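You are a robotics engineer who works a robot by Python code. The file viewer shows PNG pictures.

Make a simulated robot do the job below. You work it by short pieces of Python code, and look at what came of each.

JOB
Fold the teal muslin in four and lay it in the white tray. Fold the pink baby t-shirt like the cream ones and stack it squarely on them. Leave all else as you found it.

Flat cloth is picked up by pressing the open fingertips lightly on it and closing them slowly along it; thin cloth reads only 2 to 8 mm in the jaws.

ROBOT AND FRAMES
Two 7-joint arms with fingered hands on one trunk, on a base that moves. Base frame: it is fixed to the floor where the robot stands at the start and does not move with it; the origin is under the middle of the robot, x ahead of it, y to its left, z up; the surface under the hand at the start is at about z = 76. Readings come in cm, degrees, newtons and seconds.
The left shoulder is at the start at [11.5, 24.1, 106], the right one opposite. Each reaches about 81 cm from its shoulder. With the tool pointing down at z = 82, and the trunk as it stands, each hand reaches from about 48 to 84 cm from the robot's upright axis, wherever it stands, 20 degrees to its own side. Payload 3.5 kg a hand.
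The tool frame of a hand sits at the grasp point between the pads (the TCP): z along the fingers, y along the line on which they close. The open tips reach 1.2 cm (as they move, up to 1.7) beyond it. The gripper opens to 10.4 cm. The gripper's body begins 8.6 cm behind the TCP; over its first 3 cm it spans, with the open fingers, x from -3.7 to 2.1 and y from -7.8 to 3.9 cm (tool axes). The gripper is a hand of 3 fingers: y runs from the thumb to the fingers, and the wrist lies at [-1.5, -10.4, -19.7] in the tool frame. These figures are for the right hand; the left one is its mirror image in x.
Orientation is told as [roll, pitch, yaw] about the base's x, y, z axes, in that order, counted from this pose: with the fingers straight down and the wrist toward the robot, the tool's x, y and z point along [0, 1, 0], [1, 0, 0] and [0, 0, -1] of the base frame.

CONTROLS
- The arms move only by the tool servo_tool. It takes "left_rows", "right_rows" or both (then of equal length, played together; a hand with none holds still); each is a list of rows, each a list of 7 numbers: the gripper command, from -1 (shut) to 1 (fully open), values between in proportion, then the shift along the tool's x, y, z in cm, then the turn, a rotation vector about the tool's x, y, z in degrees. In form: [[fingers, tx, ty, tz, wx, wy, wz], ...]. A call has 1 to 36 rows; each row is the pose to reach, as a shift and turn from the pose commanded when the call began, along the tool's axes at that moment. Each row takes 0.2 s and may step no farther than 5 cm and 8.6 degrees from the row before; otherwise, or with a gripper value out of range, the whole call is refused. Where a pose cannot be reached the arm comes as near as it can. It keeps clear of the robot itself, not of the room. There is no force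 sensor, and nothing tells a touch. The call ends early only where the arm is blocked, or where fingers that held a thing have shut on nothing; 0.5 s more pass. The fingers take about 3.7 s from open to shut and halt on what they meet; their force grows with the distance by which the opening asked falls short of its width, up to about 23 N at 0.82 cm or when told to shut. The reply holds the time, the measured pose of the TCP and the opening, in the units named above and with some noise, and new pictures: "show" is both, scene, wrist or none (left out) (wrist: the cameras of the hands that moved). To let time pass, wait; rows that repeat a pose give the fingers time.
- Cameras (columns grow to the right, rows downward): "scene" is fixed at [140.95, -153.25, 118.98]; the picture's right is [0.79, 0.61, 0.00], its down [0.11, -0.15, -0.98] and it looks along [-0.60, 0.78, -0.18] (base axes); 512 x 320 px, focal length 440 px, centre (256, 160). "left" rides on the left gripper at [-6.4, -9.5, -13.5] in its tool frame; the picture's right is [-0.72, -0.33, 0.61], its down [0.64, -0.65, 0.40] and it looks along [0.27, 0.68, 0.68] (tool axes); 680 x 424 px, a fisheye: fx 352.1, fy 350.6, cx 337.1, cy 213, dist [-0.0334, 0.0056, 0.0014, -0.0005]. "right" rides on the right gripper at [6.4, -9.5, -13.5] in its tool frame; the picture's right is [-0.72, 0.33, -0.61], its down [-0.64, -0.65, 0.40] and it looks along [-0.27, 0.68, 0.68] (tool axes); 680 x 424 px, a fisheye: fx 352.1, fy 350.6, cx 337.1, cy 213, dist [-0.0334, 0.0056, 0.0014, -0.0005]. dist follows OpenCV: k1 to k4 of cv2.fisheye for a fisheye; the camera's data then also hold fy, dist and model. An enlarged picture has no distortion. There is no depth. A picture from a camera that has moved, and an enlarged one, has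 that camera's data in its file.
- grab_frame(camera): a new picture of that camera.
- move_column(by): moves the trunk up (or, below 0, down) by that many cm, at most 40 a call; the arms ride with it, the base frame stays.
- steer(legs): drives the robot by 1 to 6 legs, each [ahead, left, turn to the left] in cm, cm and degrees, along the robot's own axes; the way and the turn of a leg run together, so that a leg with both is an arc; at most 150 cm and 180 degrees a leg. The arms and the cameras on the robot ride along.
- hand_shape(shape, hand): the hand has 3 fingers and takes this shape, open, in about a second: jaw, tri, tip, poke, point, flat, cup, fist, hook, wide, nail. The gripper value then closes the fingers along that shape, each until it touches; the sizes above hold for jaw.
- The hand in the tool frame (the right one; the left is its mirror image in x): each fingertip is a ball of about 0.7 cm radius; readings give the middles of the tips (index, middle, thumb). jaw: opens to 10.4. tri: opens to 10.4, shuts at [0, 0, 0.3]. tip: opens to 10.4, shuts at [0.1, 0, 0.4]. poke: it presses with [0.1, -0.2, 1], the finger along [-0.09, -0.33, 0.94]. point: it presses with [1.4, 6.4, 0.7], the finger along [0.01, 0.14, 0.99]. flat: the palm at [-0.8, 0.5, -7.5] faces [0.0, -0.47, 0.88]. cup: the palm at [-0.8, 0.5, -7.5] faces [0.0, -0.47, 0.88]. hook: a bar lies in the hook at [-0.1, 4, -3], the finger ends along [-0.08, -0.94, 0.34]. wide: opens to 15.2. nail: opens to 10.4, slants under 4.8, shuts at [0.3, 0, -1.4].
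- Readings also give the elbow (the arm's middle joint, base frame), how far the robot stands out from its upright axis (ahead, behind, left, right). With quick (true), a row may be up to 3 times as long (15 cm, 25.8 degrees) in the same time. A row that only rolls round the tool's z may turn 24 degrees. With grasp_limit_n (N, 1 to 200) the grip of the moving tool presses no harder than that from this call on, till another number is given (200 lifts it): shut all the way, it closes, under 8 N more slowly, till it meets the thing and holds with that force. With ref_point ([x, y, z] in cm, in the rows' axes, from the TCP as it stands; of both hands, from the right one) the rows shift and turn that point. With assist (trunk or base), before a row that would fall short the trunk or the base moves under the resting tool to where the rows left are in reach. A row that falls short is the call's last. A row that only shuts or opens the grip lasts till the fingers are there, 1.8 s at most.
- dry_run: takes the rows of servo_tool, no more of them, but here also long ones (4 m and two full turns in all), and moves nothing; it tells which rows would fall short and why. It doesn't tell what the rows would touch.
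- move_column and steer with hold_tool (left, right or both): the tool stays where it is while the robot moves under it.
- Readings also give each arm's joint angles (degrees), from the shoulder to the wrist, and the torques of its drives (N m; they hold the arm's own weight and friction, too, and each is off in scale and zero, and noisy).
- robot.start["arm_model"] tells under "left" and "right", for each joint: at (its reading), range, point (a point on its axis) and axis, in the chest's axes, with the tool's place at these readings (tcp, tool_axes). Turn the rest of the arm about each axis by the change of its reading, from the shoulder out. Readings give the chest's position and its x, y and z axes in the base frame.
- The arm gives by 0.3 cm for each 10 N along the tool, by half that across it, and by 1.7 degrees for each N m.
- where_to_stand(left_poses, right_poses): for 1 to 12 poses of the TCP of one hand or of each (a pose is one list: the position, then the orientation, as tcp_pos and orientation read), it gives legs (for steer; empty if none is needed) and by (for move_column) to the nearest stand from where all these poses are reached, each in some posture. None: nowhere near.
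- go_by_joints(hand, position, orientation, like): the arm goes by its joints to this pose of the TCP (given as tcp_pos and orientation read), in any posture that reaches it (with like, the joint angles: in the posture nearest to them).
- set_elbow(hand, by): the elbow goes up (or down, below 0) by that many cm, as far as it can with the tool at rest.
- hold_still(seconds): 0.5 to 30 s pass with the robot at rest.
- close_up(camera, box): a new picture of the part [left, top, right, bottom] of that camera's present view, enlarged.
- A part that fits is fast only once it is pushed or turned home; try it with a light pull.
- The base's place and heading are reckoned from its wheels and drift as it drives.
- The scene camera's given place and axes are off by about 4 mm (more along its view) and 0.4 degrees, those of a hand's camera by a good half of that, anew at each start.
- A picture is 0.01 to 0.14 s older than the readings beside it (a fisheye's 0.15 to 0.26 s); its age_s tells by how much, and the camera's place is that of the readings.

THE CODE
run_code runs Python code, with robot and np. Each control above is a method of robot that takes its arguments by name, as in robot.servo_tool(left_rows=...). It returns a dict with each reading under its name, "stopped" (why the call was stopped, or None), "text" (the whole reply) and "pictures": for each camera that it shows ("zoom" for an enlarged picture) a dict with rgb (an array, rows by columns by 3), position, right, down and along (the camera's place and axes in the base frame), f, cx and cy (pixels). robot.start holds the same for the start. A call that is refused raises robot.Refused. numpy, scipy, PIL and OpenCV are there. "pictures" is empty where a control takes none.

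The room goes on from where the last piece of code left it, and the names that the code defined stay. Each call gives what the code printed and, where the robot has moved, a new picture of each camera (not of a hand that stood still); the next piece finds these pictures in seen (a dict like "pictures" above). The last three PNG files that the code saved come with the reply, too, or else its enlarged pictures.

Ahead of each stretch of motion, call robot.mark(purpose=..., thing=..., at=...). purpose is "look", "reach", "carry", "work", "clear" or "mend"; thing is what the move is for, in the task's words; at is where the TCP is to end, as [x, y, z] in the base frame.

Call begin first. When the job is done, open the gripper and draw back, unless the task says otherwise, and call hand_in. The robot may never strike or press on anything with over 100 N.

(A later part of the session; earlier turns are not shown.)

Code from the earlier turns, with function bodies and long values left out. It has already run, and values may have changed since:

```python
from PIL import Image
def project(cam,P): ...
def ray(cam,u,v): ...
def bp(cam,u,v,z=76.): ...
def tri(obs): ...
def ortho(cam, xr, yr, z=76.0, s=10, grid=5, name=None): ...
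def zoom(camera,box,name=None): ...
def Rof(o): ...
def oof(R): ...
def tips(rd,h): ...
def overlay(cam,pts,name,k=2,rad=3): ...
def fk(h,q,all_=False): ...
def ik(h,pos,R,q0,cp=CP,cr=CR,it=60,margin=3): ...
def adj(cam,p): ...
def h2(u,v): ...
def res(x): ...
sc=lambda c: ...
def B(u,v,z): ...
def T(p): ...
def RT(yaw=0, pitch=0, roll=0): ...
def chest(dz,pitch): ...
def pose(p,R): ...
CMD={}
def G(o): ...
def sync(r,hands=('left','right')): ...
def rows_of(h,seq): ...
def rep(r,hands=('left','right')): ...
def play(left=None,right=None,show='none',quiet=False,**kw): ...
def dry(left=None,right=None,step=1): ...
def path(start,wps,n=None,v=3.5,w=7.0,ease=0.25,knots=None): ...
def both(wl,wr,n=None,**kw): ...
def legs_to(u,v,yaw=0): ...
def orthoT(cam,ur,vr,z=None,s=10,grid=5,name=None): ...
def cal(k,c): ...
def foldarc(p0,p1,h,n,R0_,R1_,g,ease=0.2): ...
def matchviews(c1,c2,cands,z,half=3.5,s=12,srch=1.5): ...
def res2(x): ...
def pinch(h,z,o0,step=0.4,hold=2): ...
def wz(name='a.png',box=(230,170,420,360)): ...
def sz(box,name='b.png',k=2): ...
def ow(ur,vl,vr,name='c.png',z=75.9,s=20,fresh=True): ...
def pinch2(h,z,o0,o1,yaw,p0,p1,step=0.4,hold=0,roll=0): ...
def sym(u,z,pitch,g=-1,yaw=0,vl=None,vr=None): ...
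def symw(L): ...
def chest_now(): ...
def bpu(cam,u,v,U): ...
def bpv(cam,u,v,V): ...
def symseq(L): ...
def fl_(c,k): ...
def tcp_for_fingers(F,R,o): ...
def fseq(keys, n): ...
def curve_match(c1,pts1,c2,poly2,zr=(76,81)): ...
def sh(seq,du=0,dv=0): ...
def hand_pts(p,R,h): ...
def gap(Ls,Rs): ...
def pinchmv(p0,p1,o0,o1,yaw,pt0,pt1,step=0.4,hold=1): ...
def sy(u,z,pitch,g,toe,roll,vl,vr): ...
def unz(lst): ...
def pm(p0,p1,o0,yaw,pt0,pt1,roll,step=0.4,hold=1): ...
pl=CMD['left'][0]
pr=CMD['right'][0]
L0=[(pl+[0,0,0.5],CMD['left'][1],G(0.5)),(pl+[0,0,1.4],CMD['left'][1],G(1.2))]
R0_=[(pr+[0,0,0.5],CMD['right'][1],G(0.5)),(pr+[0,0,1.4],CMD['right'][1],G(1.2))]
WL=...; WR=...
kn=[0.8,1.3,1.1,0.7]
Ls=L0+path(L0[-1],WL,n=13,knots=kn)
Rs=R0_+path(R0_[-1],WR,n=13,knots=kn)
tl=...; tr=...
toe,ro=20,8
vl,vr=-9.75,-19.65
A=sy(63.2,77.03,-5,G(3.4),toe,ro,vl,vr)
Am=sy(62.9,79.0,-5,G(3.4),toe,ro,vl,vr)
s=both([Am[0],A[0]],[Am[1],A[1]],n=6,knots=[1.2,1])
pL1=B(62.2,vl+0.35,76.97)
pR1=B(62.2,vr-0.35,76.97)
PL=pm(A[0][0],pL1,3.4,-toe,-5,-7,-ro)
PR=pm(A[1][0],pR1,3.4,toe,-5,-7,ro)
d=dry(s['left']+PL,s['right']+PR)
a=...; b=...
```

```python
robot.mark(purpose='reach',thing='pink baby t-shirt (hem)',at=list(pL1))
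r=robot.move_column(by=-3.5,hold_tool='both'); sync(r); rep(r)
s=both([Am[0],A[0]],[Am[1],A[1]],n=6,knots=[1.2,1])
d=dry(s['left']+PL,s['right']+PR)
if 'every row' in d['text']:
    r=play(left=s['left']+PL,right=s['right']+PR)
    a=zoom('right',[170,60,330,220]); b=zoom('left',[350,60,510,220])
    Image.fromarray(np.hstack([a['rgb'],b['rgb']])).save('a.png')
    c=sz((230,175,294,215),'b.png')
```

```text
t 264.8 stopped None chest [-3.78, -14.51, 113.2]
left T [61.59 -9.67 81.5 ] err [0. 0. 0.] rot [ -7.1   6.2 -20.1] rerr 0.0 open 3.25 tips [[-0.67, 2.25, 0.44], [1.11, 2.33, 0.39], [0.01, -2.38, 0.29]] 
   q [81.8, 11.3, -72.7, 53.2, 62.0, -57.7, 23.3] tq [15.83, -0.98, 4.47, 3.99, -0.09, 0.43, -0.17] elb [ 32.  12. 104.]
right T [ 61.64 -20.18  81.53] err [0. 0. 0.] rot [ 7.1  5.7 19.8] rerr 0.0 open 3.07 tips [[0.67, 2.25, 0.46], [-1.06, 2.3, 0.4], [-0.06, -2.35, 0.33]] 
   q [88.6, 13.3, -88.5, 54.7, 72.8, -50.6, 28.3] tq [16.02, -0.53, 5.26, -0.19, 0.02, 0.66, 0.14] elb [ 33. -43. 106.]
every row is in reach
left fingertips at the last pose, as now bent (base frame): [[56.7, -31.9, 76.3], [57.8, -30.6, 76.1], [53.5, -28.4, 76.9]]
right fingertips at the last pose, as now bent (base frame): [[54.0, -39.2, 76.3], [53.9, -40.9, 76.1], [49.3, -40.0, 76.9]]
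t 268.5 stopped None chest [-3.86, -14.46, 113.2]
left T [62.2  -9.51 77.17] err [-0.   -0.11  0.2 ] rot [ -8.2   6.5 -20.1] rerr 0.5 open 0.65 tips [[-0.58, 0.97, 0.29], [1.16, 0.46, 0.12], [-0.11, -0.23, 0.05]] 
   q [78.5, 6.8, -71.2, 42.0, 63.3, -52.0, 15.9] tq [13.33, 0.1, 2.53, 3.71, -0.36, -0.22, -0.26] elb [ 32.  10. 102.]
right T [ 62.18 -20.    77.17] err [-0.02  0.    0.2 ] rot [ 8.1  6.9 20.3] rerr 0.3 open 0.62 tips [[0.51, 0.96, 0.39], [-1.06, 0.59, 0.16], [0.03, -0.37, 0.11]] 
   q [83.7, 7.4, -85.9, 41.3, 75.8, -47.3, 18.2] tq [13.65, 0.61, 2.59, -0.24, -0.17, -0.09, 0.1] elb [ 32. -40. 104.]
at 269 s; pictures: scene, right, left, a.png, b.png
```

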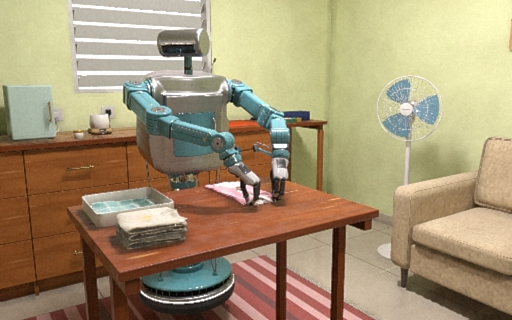

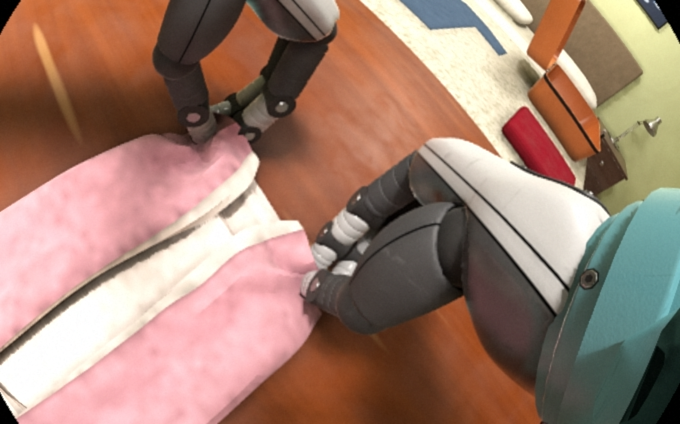

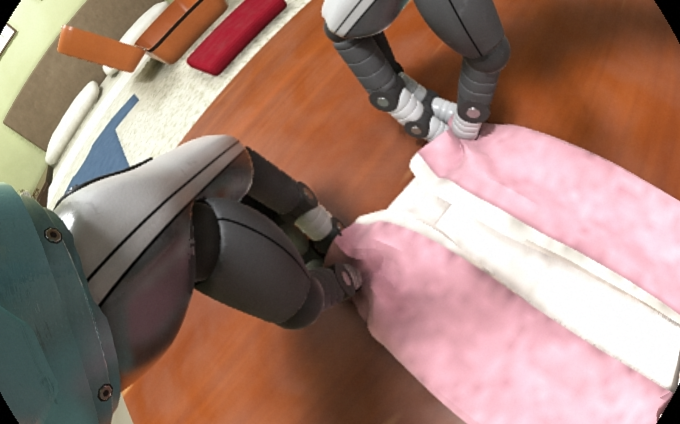

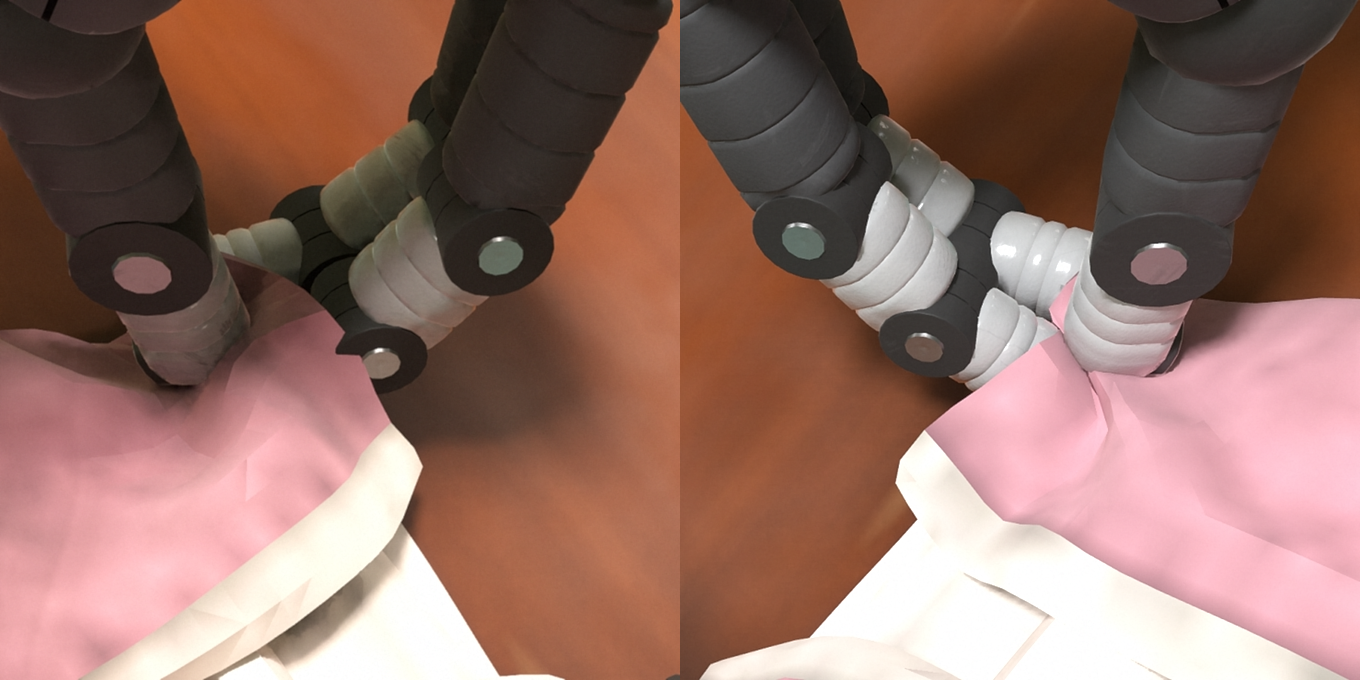

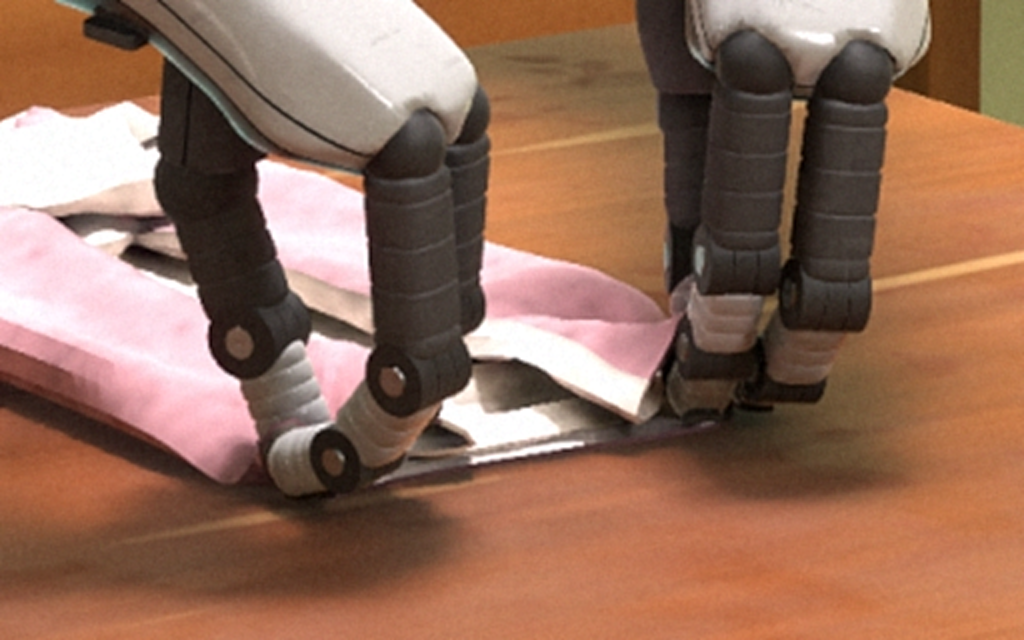

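```python
vl,vr=-9.4,-20.0
WL,WR=unz([sy(60.6,79.2,-6,-1,20,8,vl,vr),sy(54.5,85.0,-2,-1,18,8,vl,vr),sy(47.5,90.3,3,-1,17,9,vl,vr)])
s=both(WL,WR,n=12,knots=[0.5,1,1])
tl,tr=unz([sy(43,88.5,6,-1,16,10,vl,vr),sy(39,85.5,10,-1,16,10,vl,vr),sy(33,81,12,-1,16,10,vl,vr),sy(31,79.5,12,-1,16,10,vl,vr)])
d=dry(s['left']+tl,s['right']+tr)
d=dry(s['left'],s['right'])
if 'every row' in d['text']:
    robot.mark(purpose='work',thing='pink baby t-shirt (fold in half)',at=list(tl[-1][0]))
    r=play(**s)
    c=sz((190,140,300,215),'b.png')
```

```text
every row is in reach
left fingertips at the last pose, as now bent (base frame): [[26.6, -20.3, 79.3], [27.1, -18.9, 79.2], [25.9, -19.2, 79.3]]
right fingertips at the last pose, as now bent (base frame): [[23.3, -29.0, 79.4], [22.9, -30.5, 79.4], [22.0, -29.4, 79.4]]
every row is in reach
left fingertips at the last pose, as now bent (base frame): [[42.1, -25.9, 90.0], [42.6, -24.4, 90.0], [41.4, -24.8, 90.2]]
right fingertips at the last pose, as now bent (base frame): [[38.9, -34.5, 90.0], [38.5, -36.0, 90.1], [37.5, -34.9, 90.2]]
t 271.5 stopped None chest [-3.79, -14.51, 113.23]
left T [47.51 -9.49 90.23] err [ 0.01 -0.09 -0.07] rot [ -8.9  -3.2 -16.8] rerr 0.3 open 0.09 tips [[-0.76, 0.92, 0.35], [1.04, 0.5, 0.32], [-0.06, -0.21, 0.02]] 
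   q [78.2, 34.0, -70.5, 114.0, 44.9, -74.5, 61.4] tq [12.82, -0.18, 5.78, 3.14, -0.45, 0.27, -0.19] elb [ 28.  24. 103.]
right T [ 47.48 -20.05  90.31] err [-0.02 -0.05  0.01] rot [ 8.8 -2.8 17.1] rerr 0.3 open 0.06 tips [[0.59, 0.86, 0.55], [-1.18, 0.61, 0.29], [-0.1, -0.39, 0.2]] 
   q [93.7, 36.0, -88.5, 113.8, 49.9, -64.9, 71.1] tq [13.18, 0.04, 6.6, -0.01, -0.31, 0.36, 0.19] elb [ 29. -54. 110.]
at 272 s; pictures: scene, right, left, b.png
```

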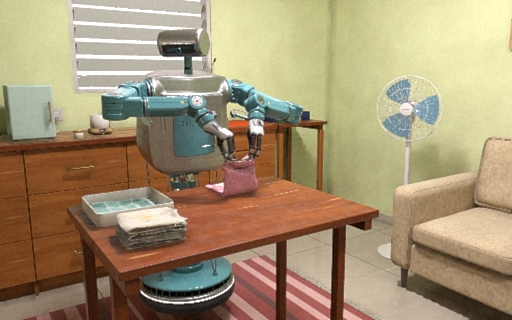

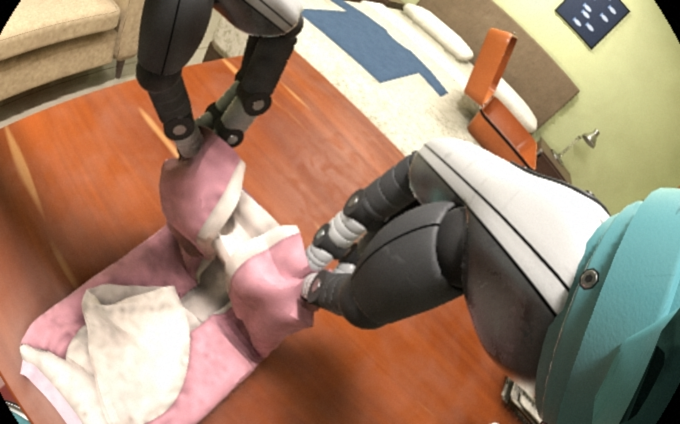

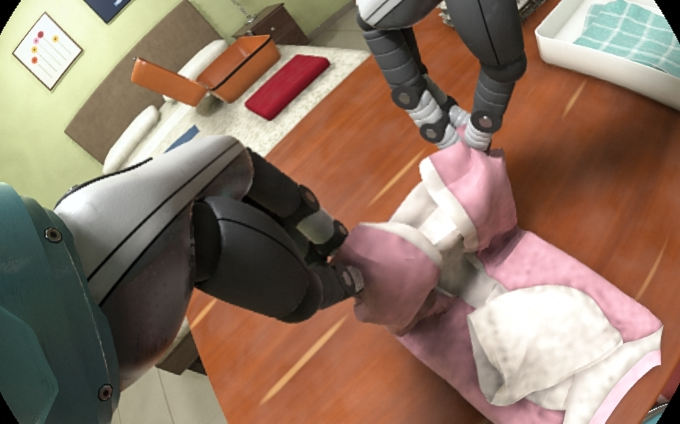

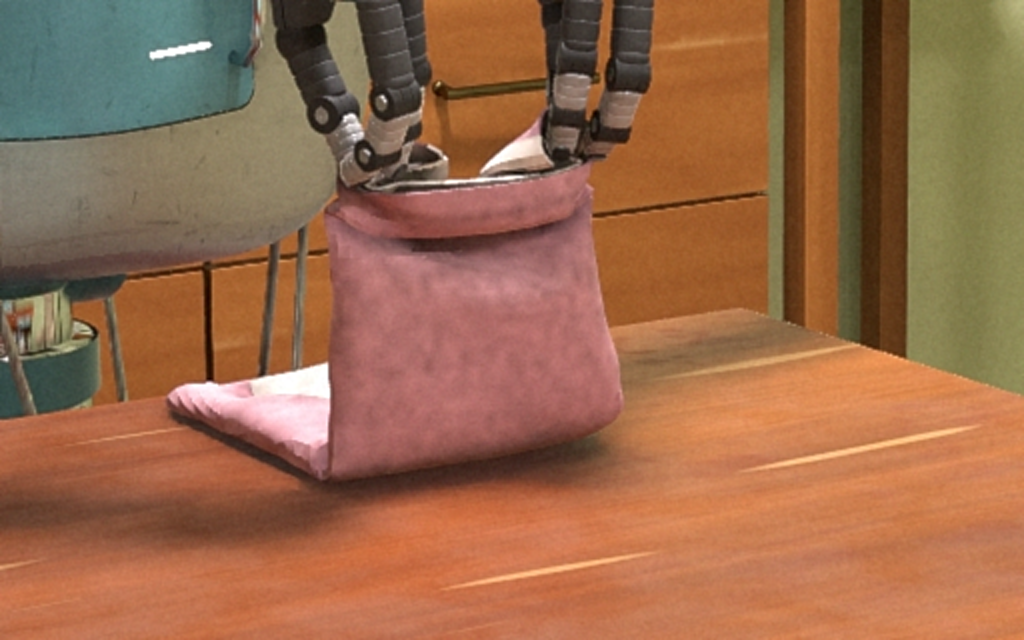

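```python
WL,WR=unz([sy(43.3,88.3,6,-1,16,10,vl,vr),sy(38.5,84.5,10,-1,16,10,vl,vr),sy(34.2,80.6,14,-1,16,10,vl,vr)])
s=both(WL,WR,n=12,knots=[0.8,1,1])
d=dry(s['left'],s['right'])
if 'every row' in d['text']:
    r=play(**s)
    c=sz((190,160,280,215),'b.png')
    cl6,cr6=ow((24,52),(-26,-4),(-26,-4),z=77.3,s=28)
    print(project(sc(c),B(46.6,-22,77.2))*2,project(sc(c),B(29.2,-21,76.5))*2)
```

```text
every row is in reach
left fingertips at the last pose, as now bent (base frame): [[29.3, -21.7, 80.4], [30.1, -20.0, 80.1], [28.8, -20.5, 80.3]]
right fingertips at the last pose, as now bent (base frame): [[26.3, -29.9, 80.5], [26.0, -31.6, 80.3], [25.0, -30.5, 80.4]]
t 274.9 stopped None chest [-3.77, -14.51, 113.17]
left T [34.19 -9.52 80.48] err [-0.01 -0.12 -0.12] rot [-10.1 -13.9 -15.8] rerr 0.2 open 0.09 tips [[-0.76, 0.92, 0.35], [1.04, 0.5, 0.32], [-0.06, -0.21, 0.02]] 
   q [54.7, 41.9, -85.2, 138.0, -0.6, -75.5, 81.7] tq [8.19, 1.59, 4.01, 5.74, -0.77, 0.13, -0.17] elb [20. 27. 95.]
right T [ 34.26 -20.1   80.68] err [ 0.06 -0.1   0.08] rot [ 10.  -13.6  16.1] rerr 0.4 open 0.06 tips [[0.59, 0.86, 0.55], [-1.18, 0.61, 0.29], [-0.1, -0.39, 0.2]] 
   q [71.2, 40.9, -101.4, 138.2, 0.8, -76.1, 94.8] tq [9.46, 0.5, 4.59, 2.08, -0.58, 0.23, 0.18] elb [ 25. -57. 100.]
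[369.6002393  388.38389483] [158.72181668 297.63807832]
at 276 s; pictures: scene, right, left, b.png, c.png
```

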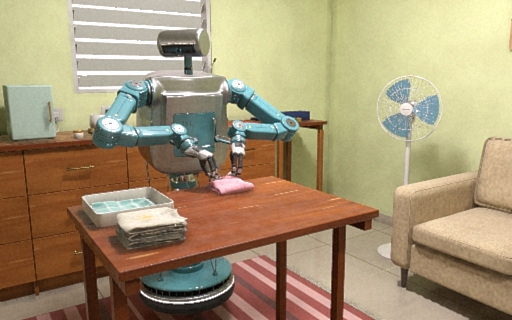

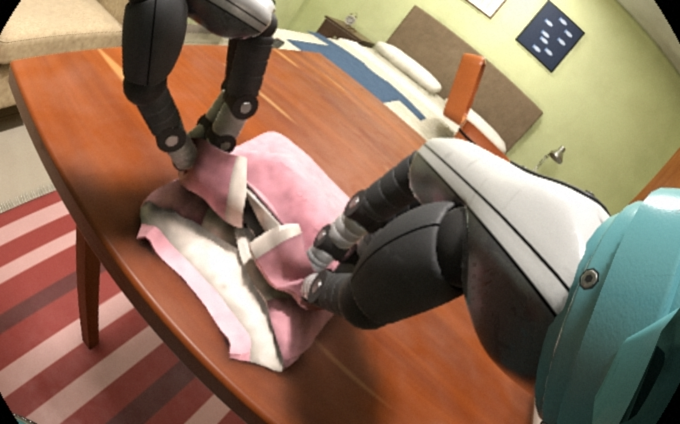

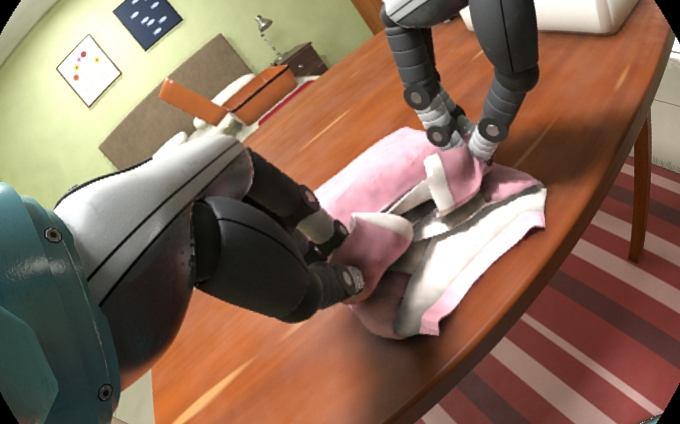

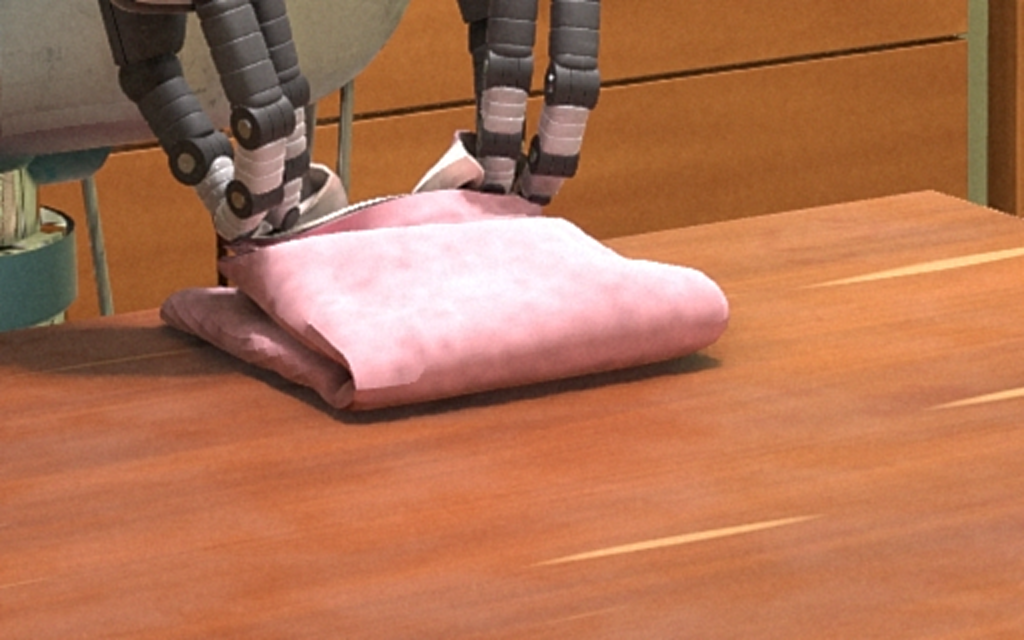

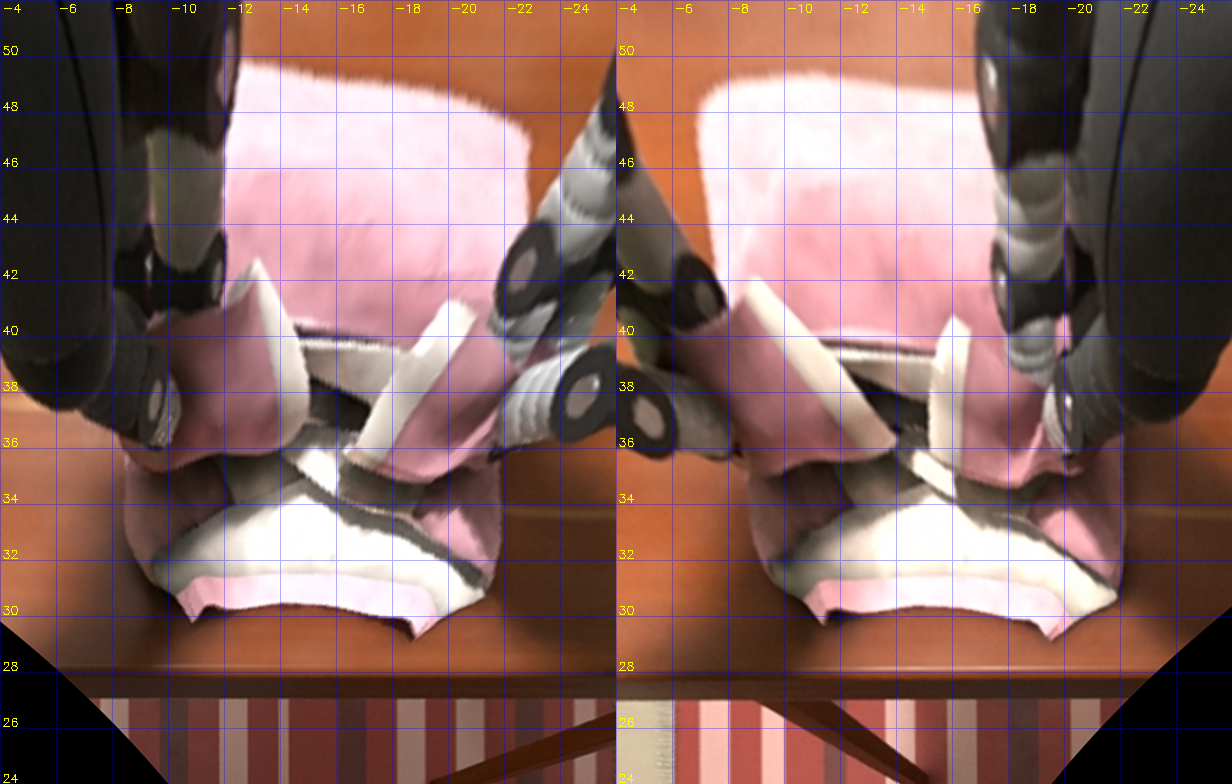

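```python
def two(uL,uR,z,pitch,g,toe=17,roll=10): return ((B(uL,vl,z),RT(-toe,pitch,-roll),g),(B(uR,vr,z),RT(toe,pitch,roll),g))
K=[two(33.6,34.1,80.3,14,-1),two(32.8,33.9,79.8,14,-1),two(32.3,33.7,79.4,14,-1)]
K2=[two(32.0,33.3,79.4,12,G(0.9)),two(31.5,32.7,79.4,10,G(1.8)),two(30.8,31.8,79.4,7,G(2.7)),two(30.0,30.7,79.5,4,G(3.2),19,9),two(29.4,29.8,79.9,2,G(3.2),21,8),two(29.4,29.6,81.0,0,G(3.2),23,7),two(30.4,30.5,82.4,-1,G(3.2),24,7),two(32.4,32.4,83.6,-2,G(3.2),24,7)]
Ls,Rs=unz(K+K2)
print(gap(Ls,Rs))
d=dry(Ls,Rs)
```

```text
[10.5 10.5 10.6 10.3 10.   9.6  9.5  9.4  9.4  9.4  9.3]
every row is in reach
left fingertips at the last pose, as now bent (base frame): [[27.4, -21.1, 83.1], [28.4, -19.5, 83.0], [27.1, -19.9, 83.4]]
right fingertips at the last pose, as now bent (base frame): [[24.4, -29.2, 83.2], [24.3, -30.9, 83.2], [23.3, -30.0, 83.5]]
at 279 s; pictures: scene
```

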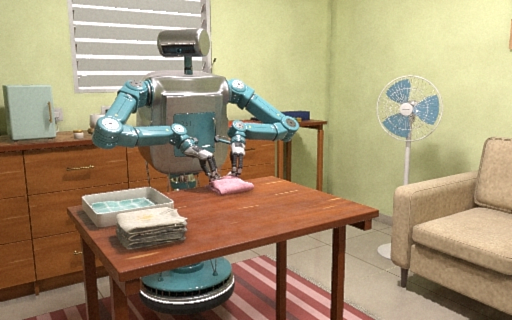

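```python
Ls,Rs=unz(K+K2[:6])
r=play(left=Ls,right=Rs)
c=sz((190,160,280,215),'b.png')
cl6,cr6=ow((24,52),(-26,-4),(-26,-4),z=78,s=28)
```

```text
t 285.2 stopped None chest [-3.78, -14.5, 113.16]
left T [29.37 -9.47 80.88] err [-0.03 -0.07 -0.12] rot [ -6.8  -0.1 -23. ] rerr 0.2 open 3.41 tips [[-0.54, 2.29, 0.41], [1.09, 2.32, 0.32], [-0.02, -2.43, 0.31]] 
   q [60.6, 38.8, -84.4, 141.8, 20.2, -84.7, 75.1] tq [7.81, 0.55, 3.55, 5.41, -0.73, 0.12, -0.08] elb [23. 26. 96.]
right T [ 29.6  -20.09  81.12] err [-0.   -0.09  0.12] rot [ 6.9  0.  23.2] rerr 0.2 open 3.13 tips [[0.51, 2.34, 0.38], [-1.16, 2.26, 0.37], [-0.02, -2.37, 0.27]] 
   q [77.4, 38.0, -99.9, 141.6, 22.8, -79.7, 87.9] tq [9.19, 0.39, 4.72, 1.55, -0.47, 0.24, 0.21] elb [ 27. -55. 102.]
at 285 s; pictures: scene, right, left, b.png, c.png
```

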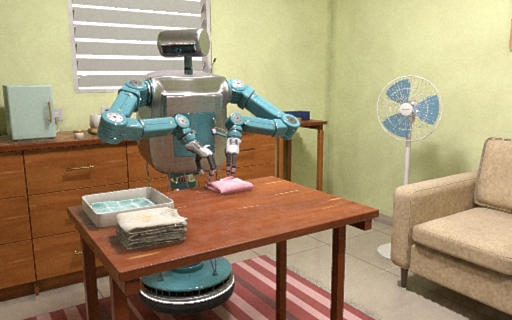

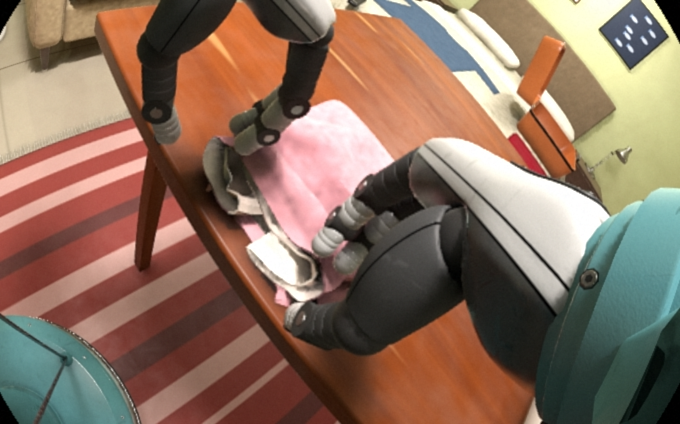

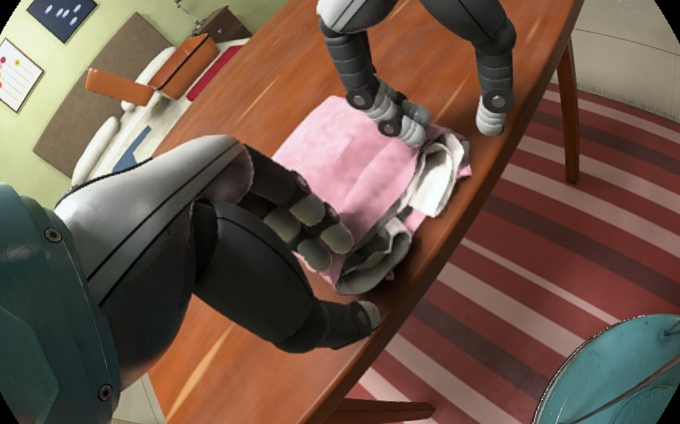

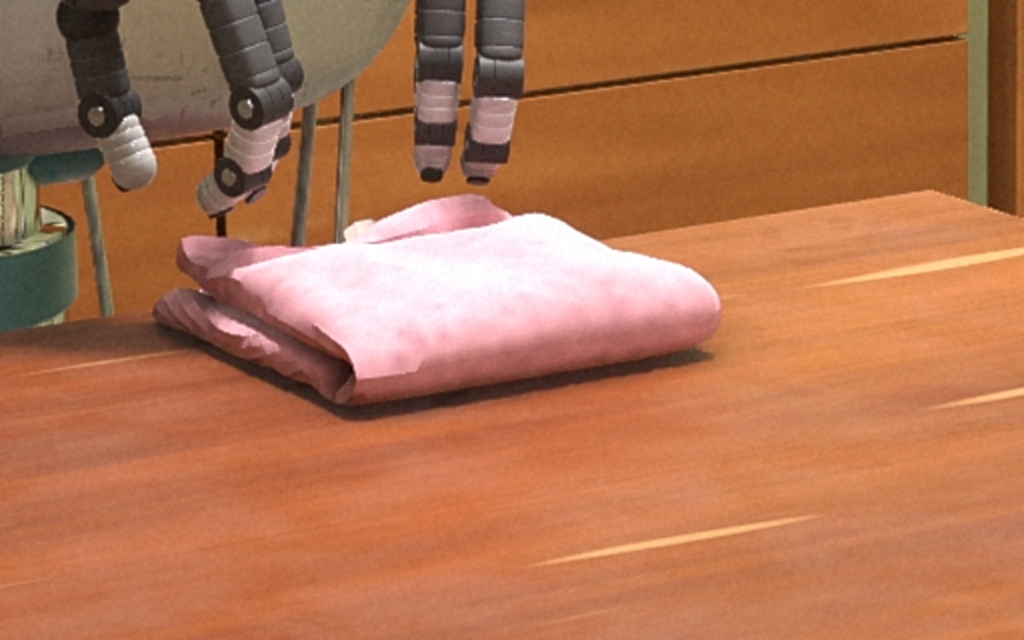

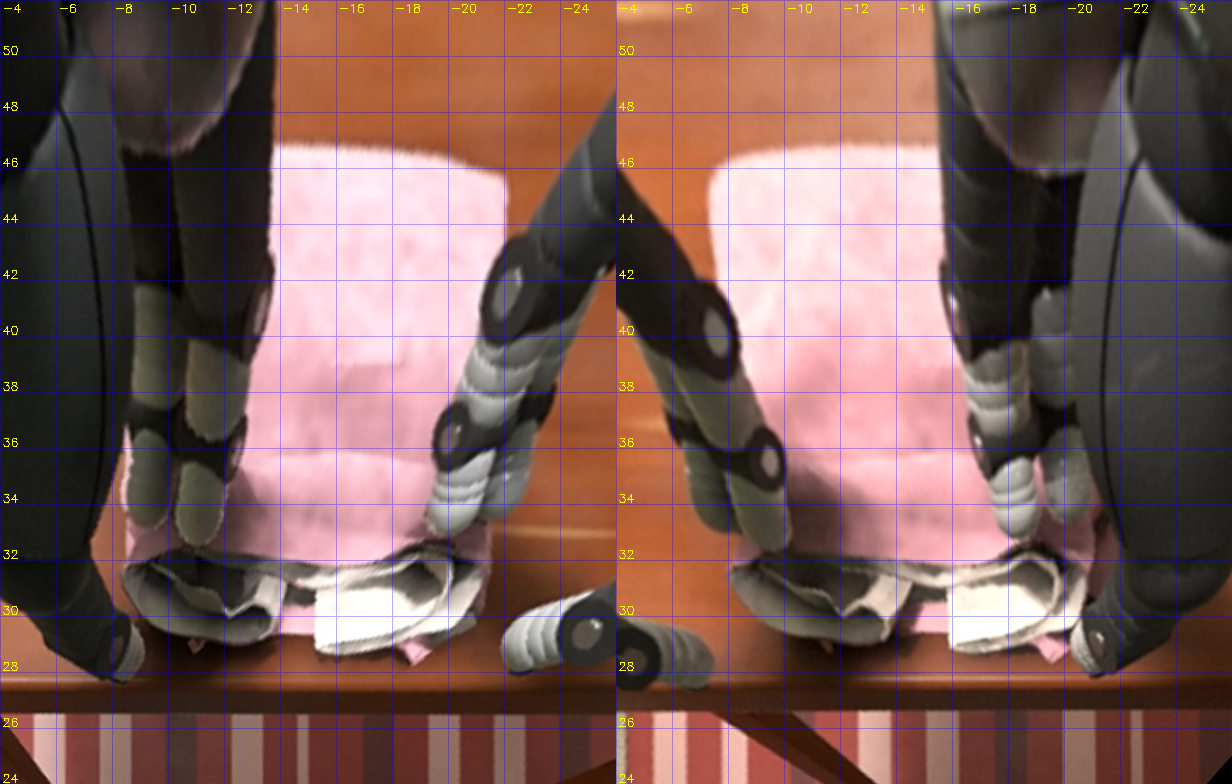

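```python
vl,vr=-9.6,-19.9
WL,WR=unz([sy(32.5,83.2,-2,G(3.8),21,8,-9.5,-20),sy(39,84.3,-7,G(4.4),16,11,vl,vr),sy(43.8,82.8,-10,G(4.5),13,12,vl,vr)])
s=both(WL,WR,n=9,knots=[0.7,1,0.9])
tl,tr=unz([sy(44.4,77.35,-10,G(4.5),13,12,vl,vr),sy(43.6,77.35,-16,-1,13,12,vl,vr),sy(44,85,-10,-1,13,12,vl,vr),sy(46,97,0,-1,13,10,vl,vr),sy(47,100,3,-1,13,10,vl,vr)])
print(gap(s['left']+tl,s['right']+tr))
d=dry(s['left']+tl,s['right']+tr)
if 'every row' in d['text']:
    robot.mark(purpose='reach',thing='pink baby t-shirt (folded edge)',at=list(tl[0][0]))
    r=play(**s)
    c=sz((190,160,280,215),'b.png')
    cl7,cr7=ow((30,52),(-26,-4),(-26,-4),z=77.6,s=28)
```

```text
[9.3 9.  8.6 8.1 7.6 7.2 6.9 6.7 6.6 6.6 5.9 6.6 6.9 7.2]
every row is in reach
left fingertips at the last pose, as now bent (base frame): [[42.5, -26.8, 99.7], [43.4, -25.4, 99.4], [38.9, -23.8, 99.5]]
right fingertips at the last pose, as now bent (base frame): [[39.9, -34.3, 99.8], [39.7, -36.0, 99.5], [35.2, -34.4, 99.6]]
t 287.5 stopped None chest [-3.78, -14.51, 113.14]
left T [43.77 -9.69 82.71] err [-0.03 -0.09 -0.09] rot [-11.9   9.7 -13. ] rerr 0.3 open 4.5 tips [[-0.61, 2.9, 0.39], [1.08, 2.86, 0.4], [0.11, -3.06, 0.19]] 
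   q [70.2, 31.6, -71.0, 110.0, 47.3, -77.0, 63.9] tq [11.74, 1.13, 5.33, 4.43, -0.47, 0.24, -0.11] elb [ 27.  23. 100.]
right T [ 43.83 -19.98  82.85] err [ 0.03 -0.08  0.05] rot [12.  10.1 13.2] rerr 0.2 open 4.4 tips [[0.62, 2.87, 0.37], [-1.1, 2.83, 0.43], [-0.01, -3.0, 0.33]] 
   q [85.5, 33.8, -89.1, 109.7, 53.9, -66.5, 73.0] tq [12.88, 0.89, 6.28, 0.91, -0.25, 0.45, 0.16] elb [ 29. -53. 106.]
at 288 s; pictures: scene, right, left, b.png, c.png
```

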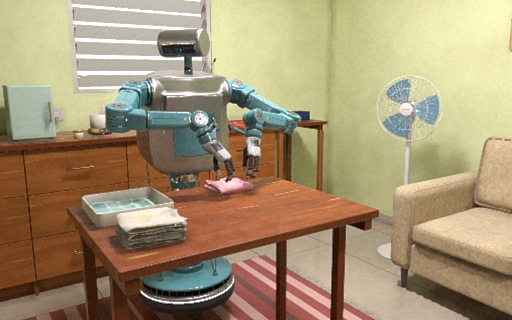

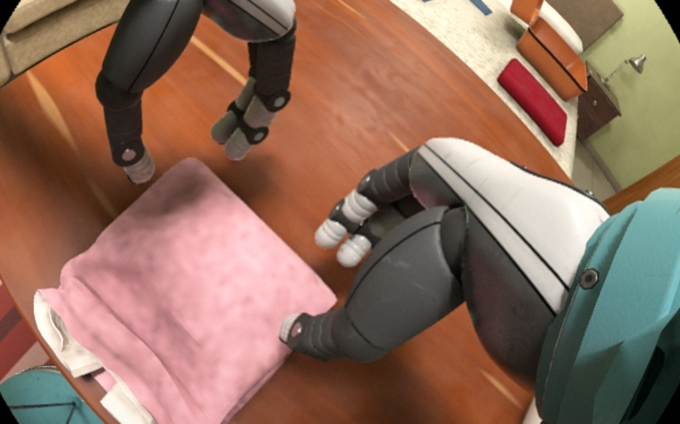

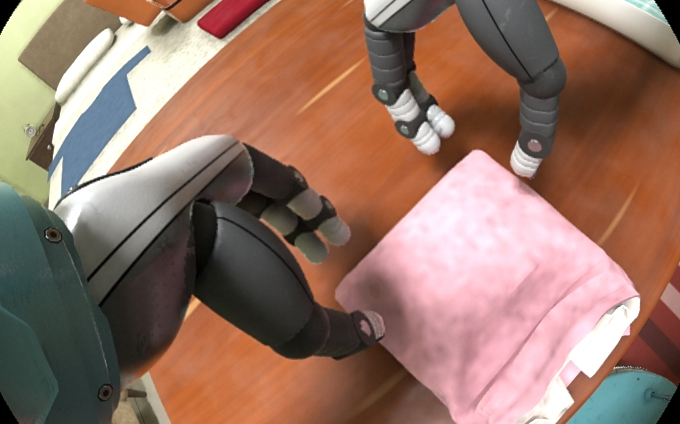

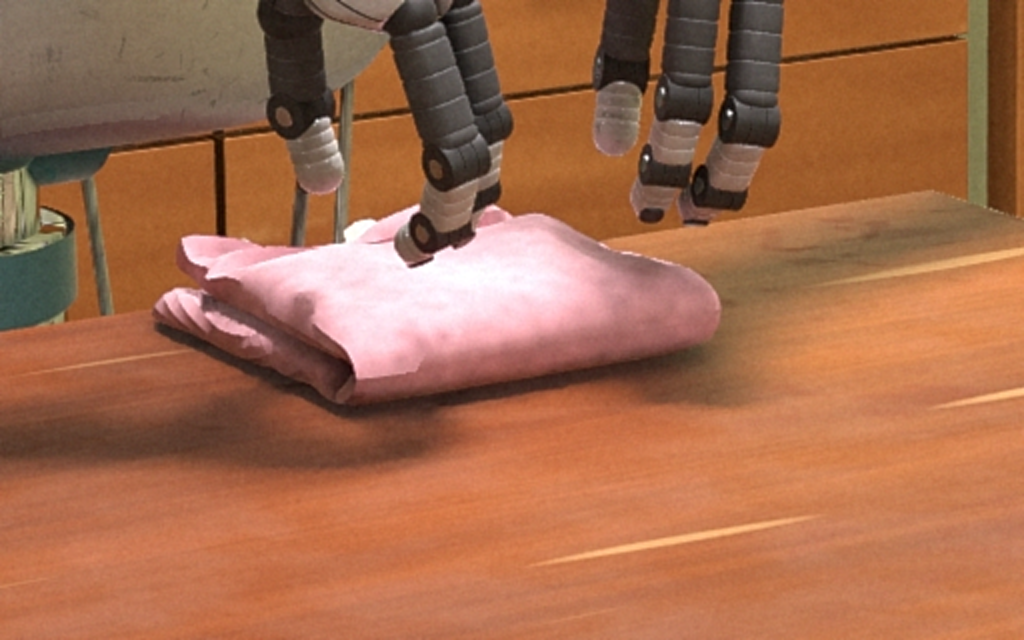

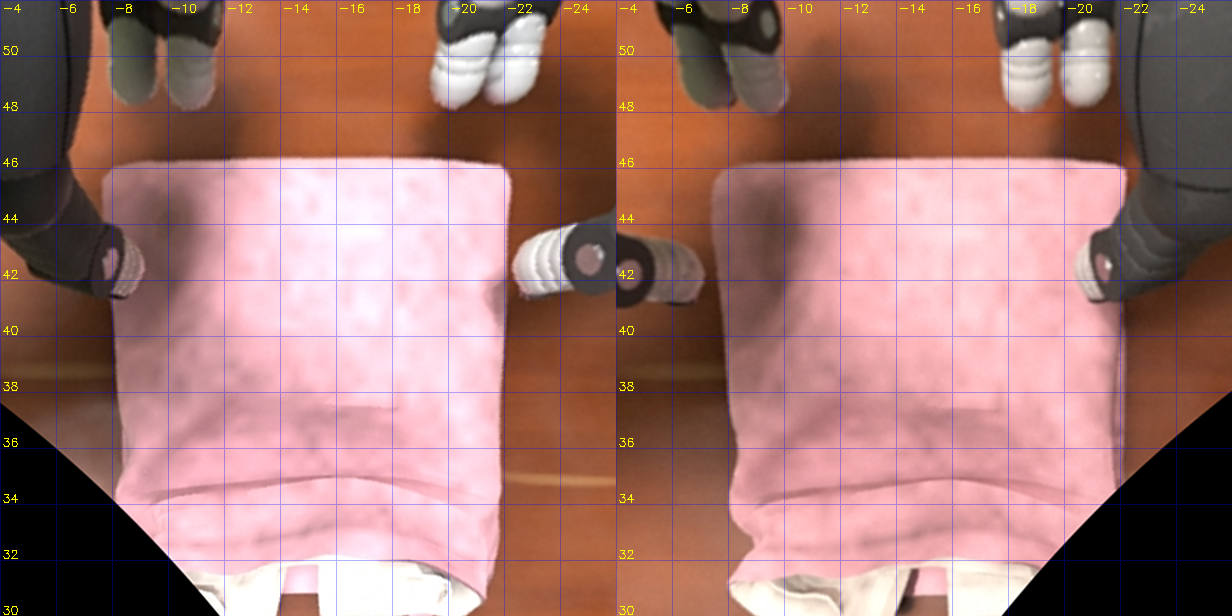

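```python
vl,vr=-9.75,-20.0
A=sy(44.85,77.38,-10,G(4.5),13,12,vl,vr); Am=sy(44.75,79.8,-10,G(4.5),13,12,vl,vr)
s=both([Am[0],A[0]],[Am[1],A[1]],n=6,knots=[1.1,1])
oo=[4.1,3.7,3.3,2.9,2.5,2.1,1.7,1.3,0.9,0.45,0.0,0.0]
Kp=[]
for o in oo:
    f=min(1,(4.5-o)/2.8)
    Kp.append(sy(44.85-1.3*f,77.38-0.03*f,-10-4.5*f,G(o),13+2*f,12,vl+0.25*f,vr-0.25*f))
PL,PR=unz(Kp)
print(gap(s['left']+PL,s['right']+PR))
d=dry(s['left']+PL,s['right']+PR)
if 'every row' in d['text']:
    r=play(left=s['left']+PL,right=s['right']+PR)
    a=zoom('right',[130,60,310,240]); b=zoom('left',[370,60,550,240])
    Image.fromarray(np.hstack([a['rgb'],b['rgb']])).save('a.png')
    c=sz((198,168,262,208),'b.png')
```

```text
[6.6 6.6 6.6 6.6 6.6 6.6 6.7 6.7 6.8 6.8 6.9 6.9 7.  7.  7.  7.  7.  7. ]
every row is in reach
left fingertips at the last pose, as now bent (base frame): [[39.7, -25.9, 76.3], [40.5, -24.5, 75.9], [35.4, -22.0, 77.8]]
right fingertips at the last pose, as now bent (base frame): [[36.8, -33.4, 76.4], [36.6, -35.1, 76.0], [31.1, -33.6, 77.9]]
t 292.0 stopped None chest [-3.79, -14.5, 113.12]
left T [43.6  -9.68 77.48] err [ 0.05 -0.18  0.13] rot [-12.   14.1 -14.9] rerr 0.4 open 1.05 tips [[-0.59, 1.19, 0.27], [1.11, 1.1, 0.3], [-0.03, -0.85, 0.12]] 
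   q [67.2, 29.8, -73.9, 102.1, 48.4, -71.8, 59.0] tq [10.09, 1.7, 3.47, 3.38, -0.31, -0.43, -0.31] elb [26. 22. 98.]
right T [ 43.56 -20.3   77.52] err [ 0.01 -0.05  0.17] rot [12.2 14.7 15.1] rerr 0.3 open 1.05 tips [[0.46, 1.18, 0.3], [-0.96, 1.18, 0.36], [0.06, -0.83, 0.11]] 
   q [81.8, 31.8, -92.3, 102.1, 55.8, -61.2, 67.5] tq [11.48, 1.42, 4.58, 0.41, -0.05, -0.21, 0.06] elb [ 29. -52. 104.]
at 292 s; pictures: scene, right, left, a.png, b.png
```

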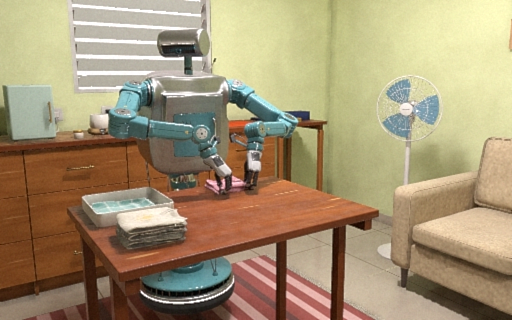

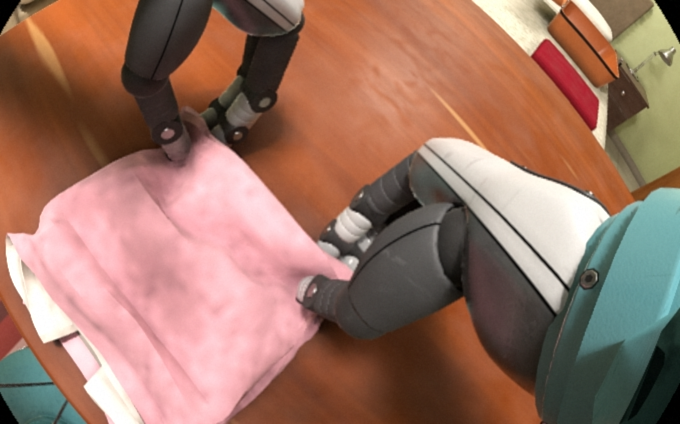

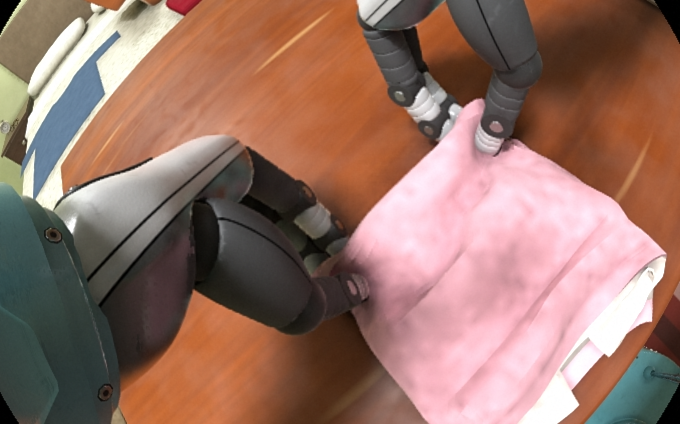

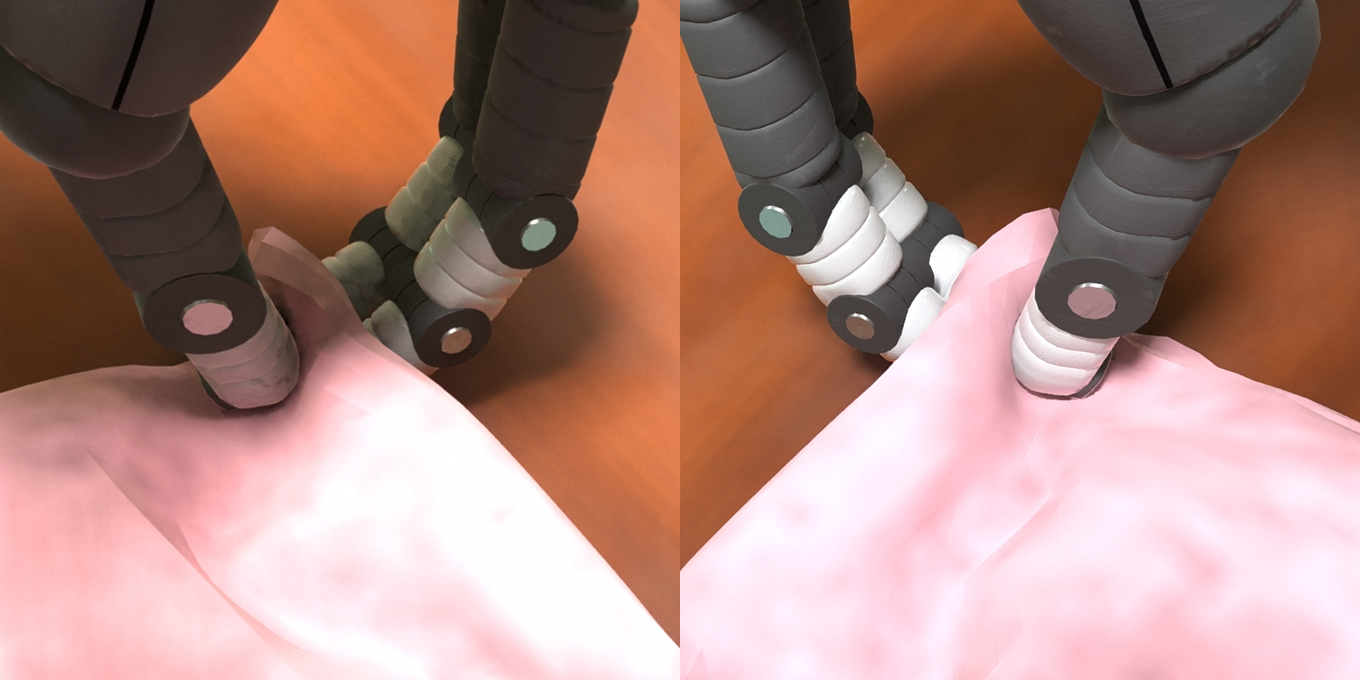

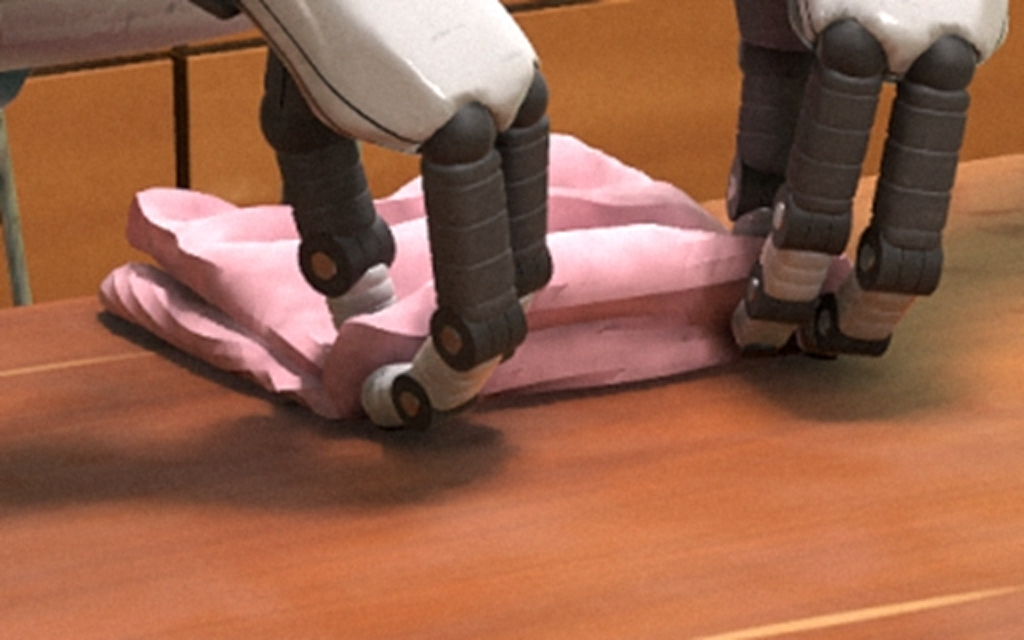

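```python
vl,vr=-9.55,-20.25
WL,WR=unz([sy(43.0,80,-13,-1,15,12,vl,vr),sy(42.0,87,-8,-1,14,12,vl,vr),sy(42.8,93.5,-3,-1,13,12,vl,vr),sy(45,99.5,0,-1,12,12,vl,vr)])
s=both(WL,WR,n=16,knots=[0.5,1,1,1])
print(gap(s['left'],s['right']))
d=dry(s['left'],s['right'])
if 'every row' in d['text']:
    robot.mark(purpose='carry',thing='pink baby t-shirt',at=list(B(72,-64,84)))
    r=play(**s)
    c=sz((180,120,300,200),'b.png')
```

```text
[7.  7.  7.1 7.2 7.3 7.4 7.6 7.7 7.8 7.8 7.9 7.9 7.9 7.9 7.9 7.9]
every row is in reach
left fingertips at the last pose, as now bent (base frame): [[39.7, -25.5, 99.2], [40.5, -24.0, 98.9], [38.3, -24.0, 99.3]]
right fingertips at the last pose, as now bent (base frame): [[36.8, -34.0, 99.3], [36.5, -35.4, 99.0], [34.8, -34.1, 99.4]]
t 295.8 stopped None chest [-3.78, -14.51, 113.18]
left T [44.93 -9.63 99.41] err [-0.07 -0.08 -0.09] rot [-12.   -0.1 -11.8] rerr 0.2 open 0.78 tips [[-0.71, 1.18, 0.42], [1.09, 1.13, 0.36], [-0.07, -0.85, 0.18]] 
   q [86.2, 31.6, -61.4, 118.0, 56.9, -89.6, 68.2] tq [12.02, 1.31, 5.82, 2.26, -0.53, 0.22, -0.18] elb [ 30.  23. 107.]
right T [ 45.09 -20.25  99.5 ] err [ 0.09 -0.    0.  ] rot [11.9  0.7 12.4] rerr 0.8 open 0.78 tips [[0.6, 1.2, 0.4], [-1.12, 1.13, 0.37], [0.21, -0.91, 0.23]] 
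   q [101.6, 36.3, -78.8, 117.1, 65.0, -77.1, 73.9] tq [12.61, 0.43, 6.09, -0.98, -0.52, 0.29, 0.17] elb [ 29. -54. 113.]
at 296 s; pictures: scene, right, left, b.png
```

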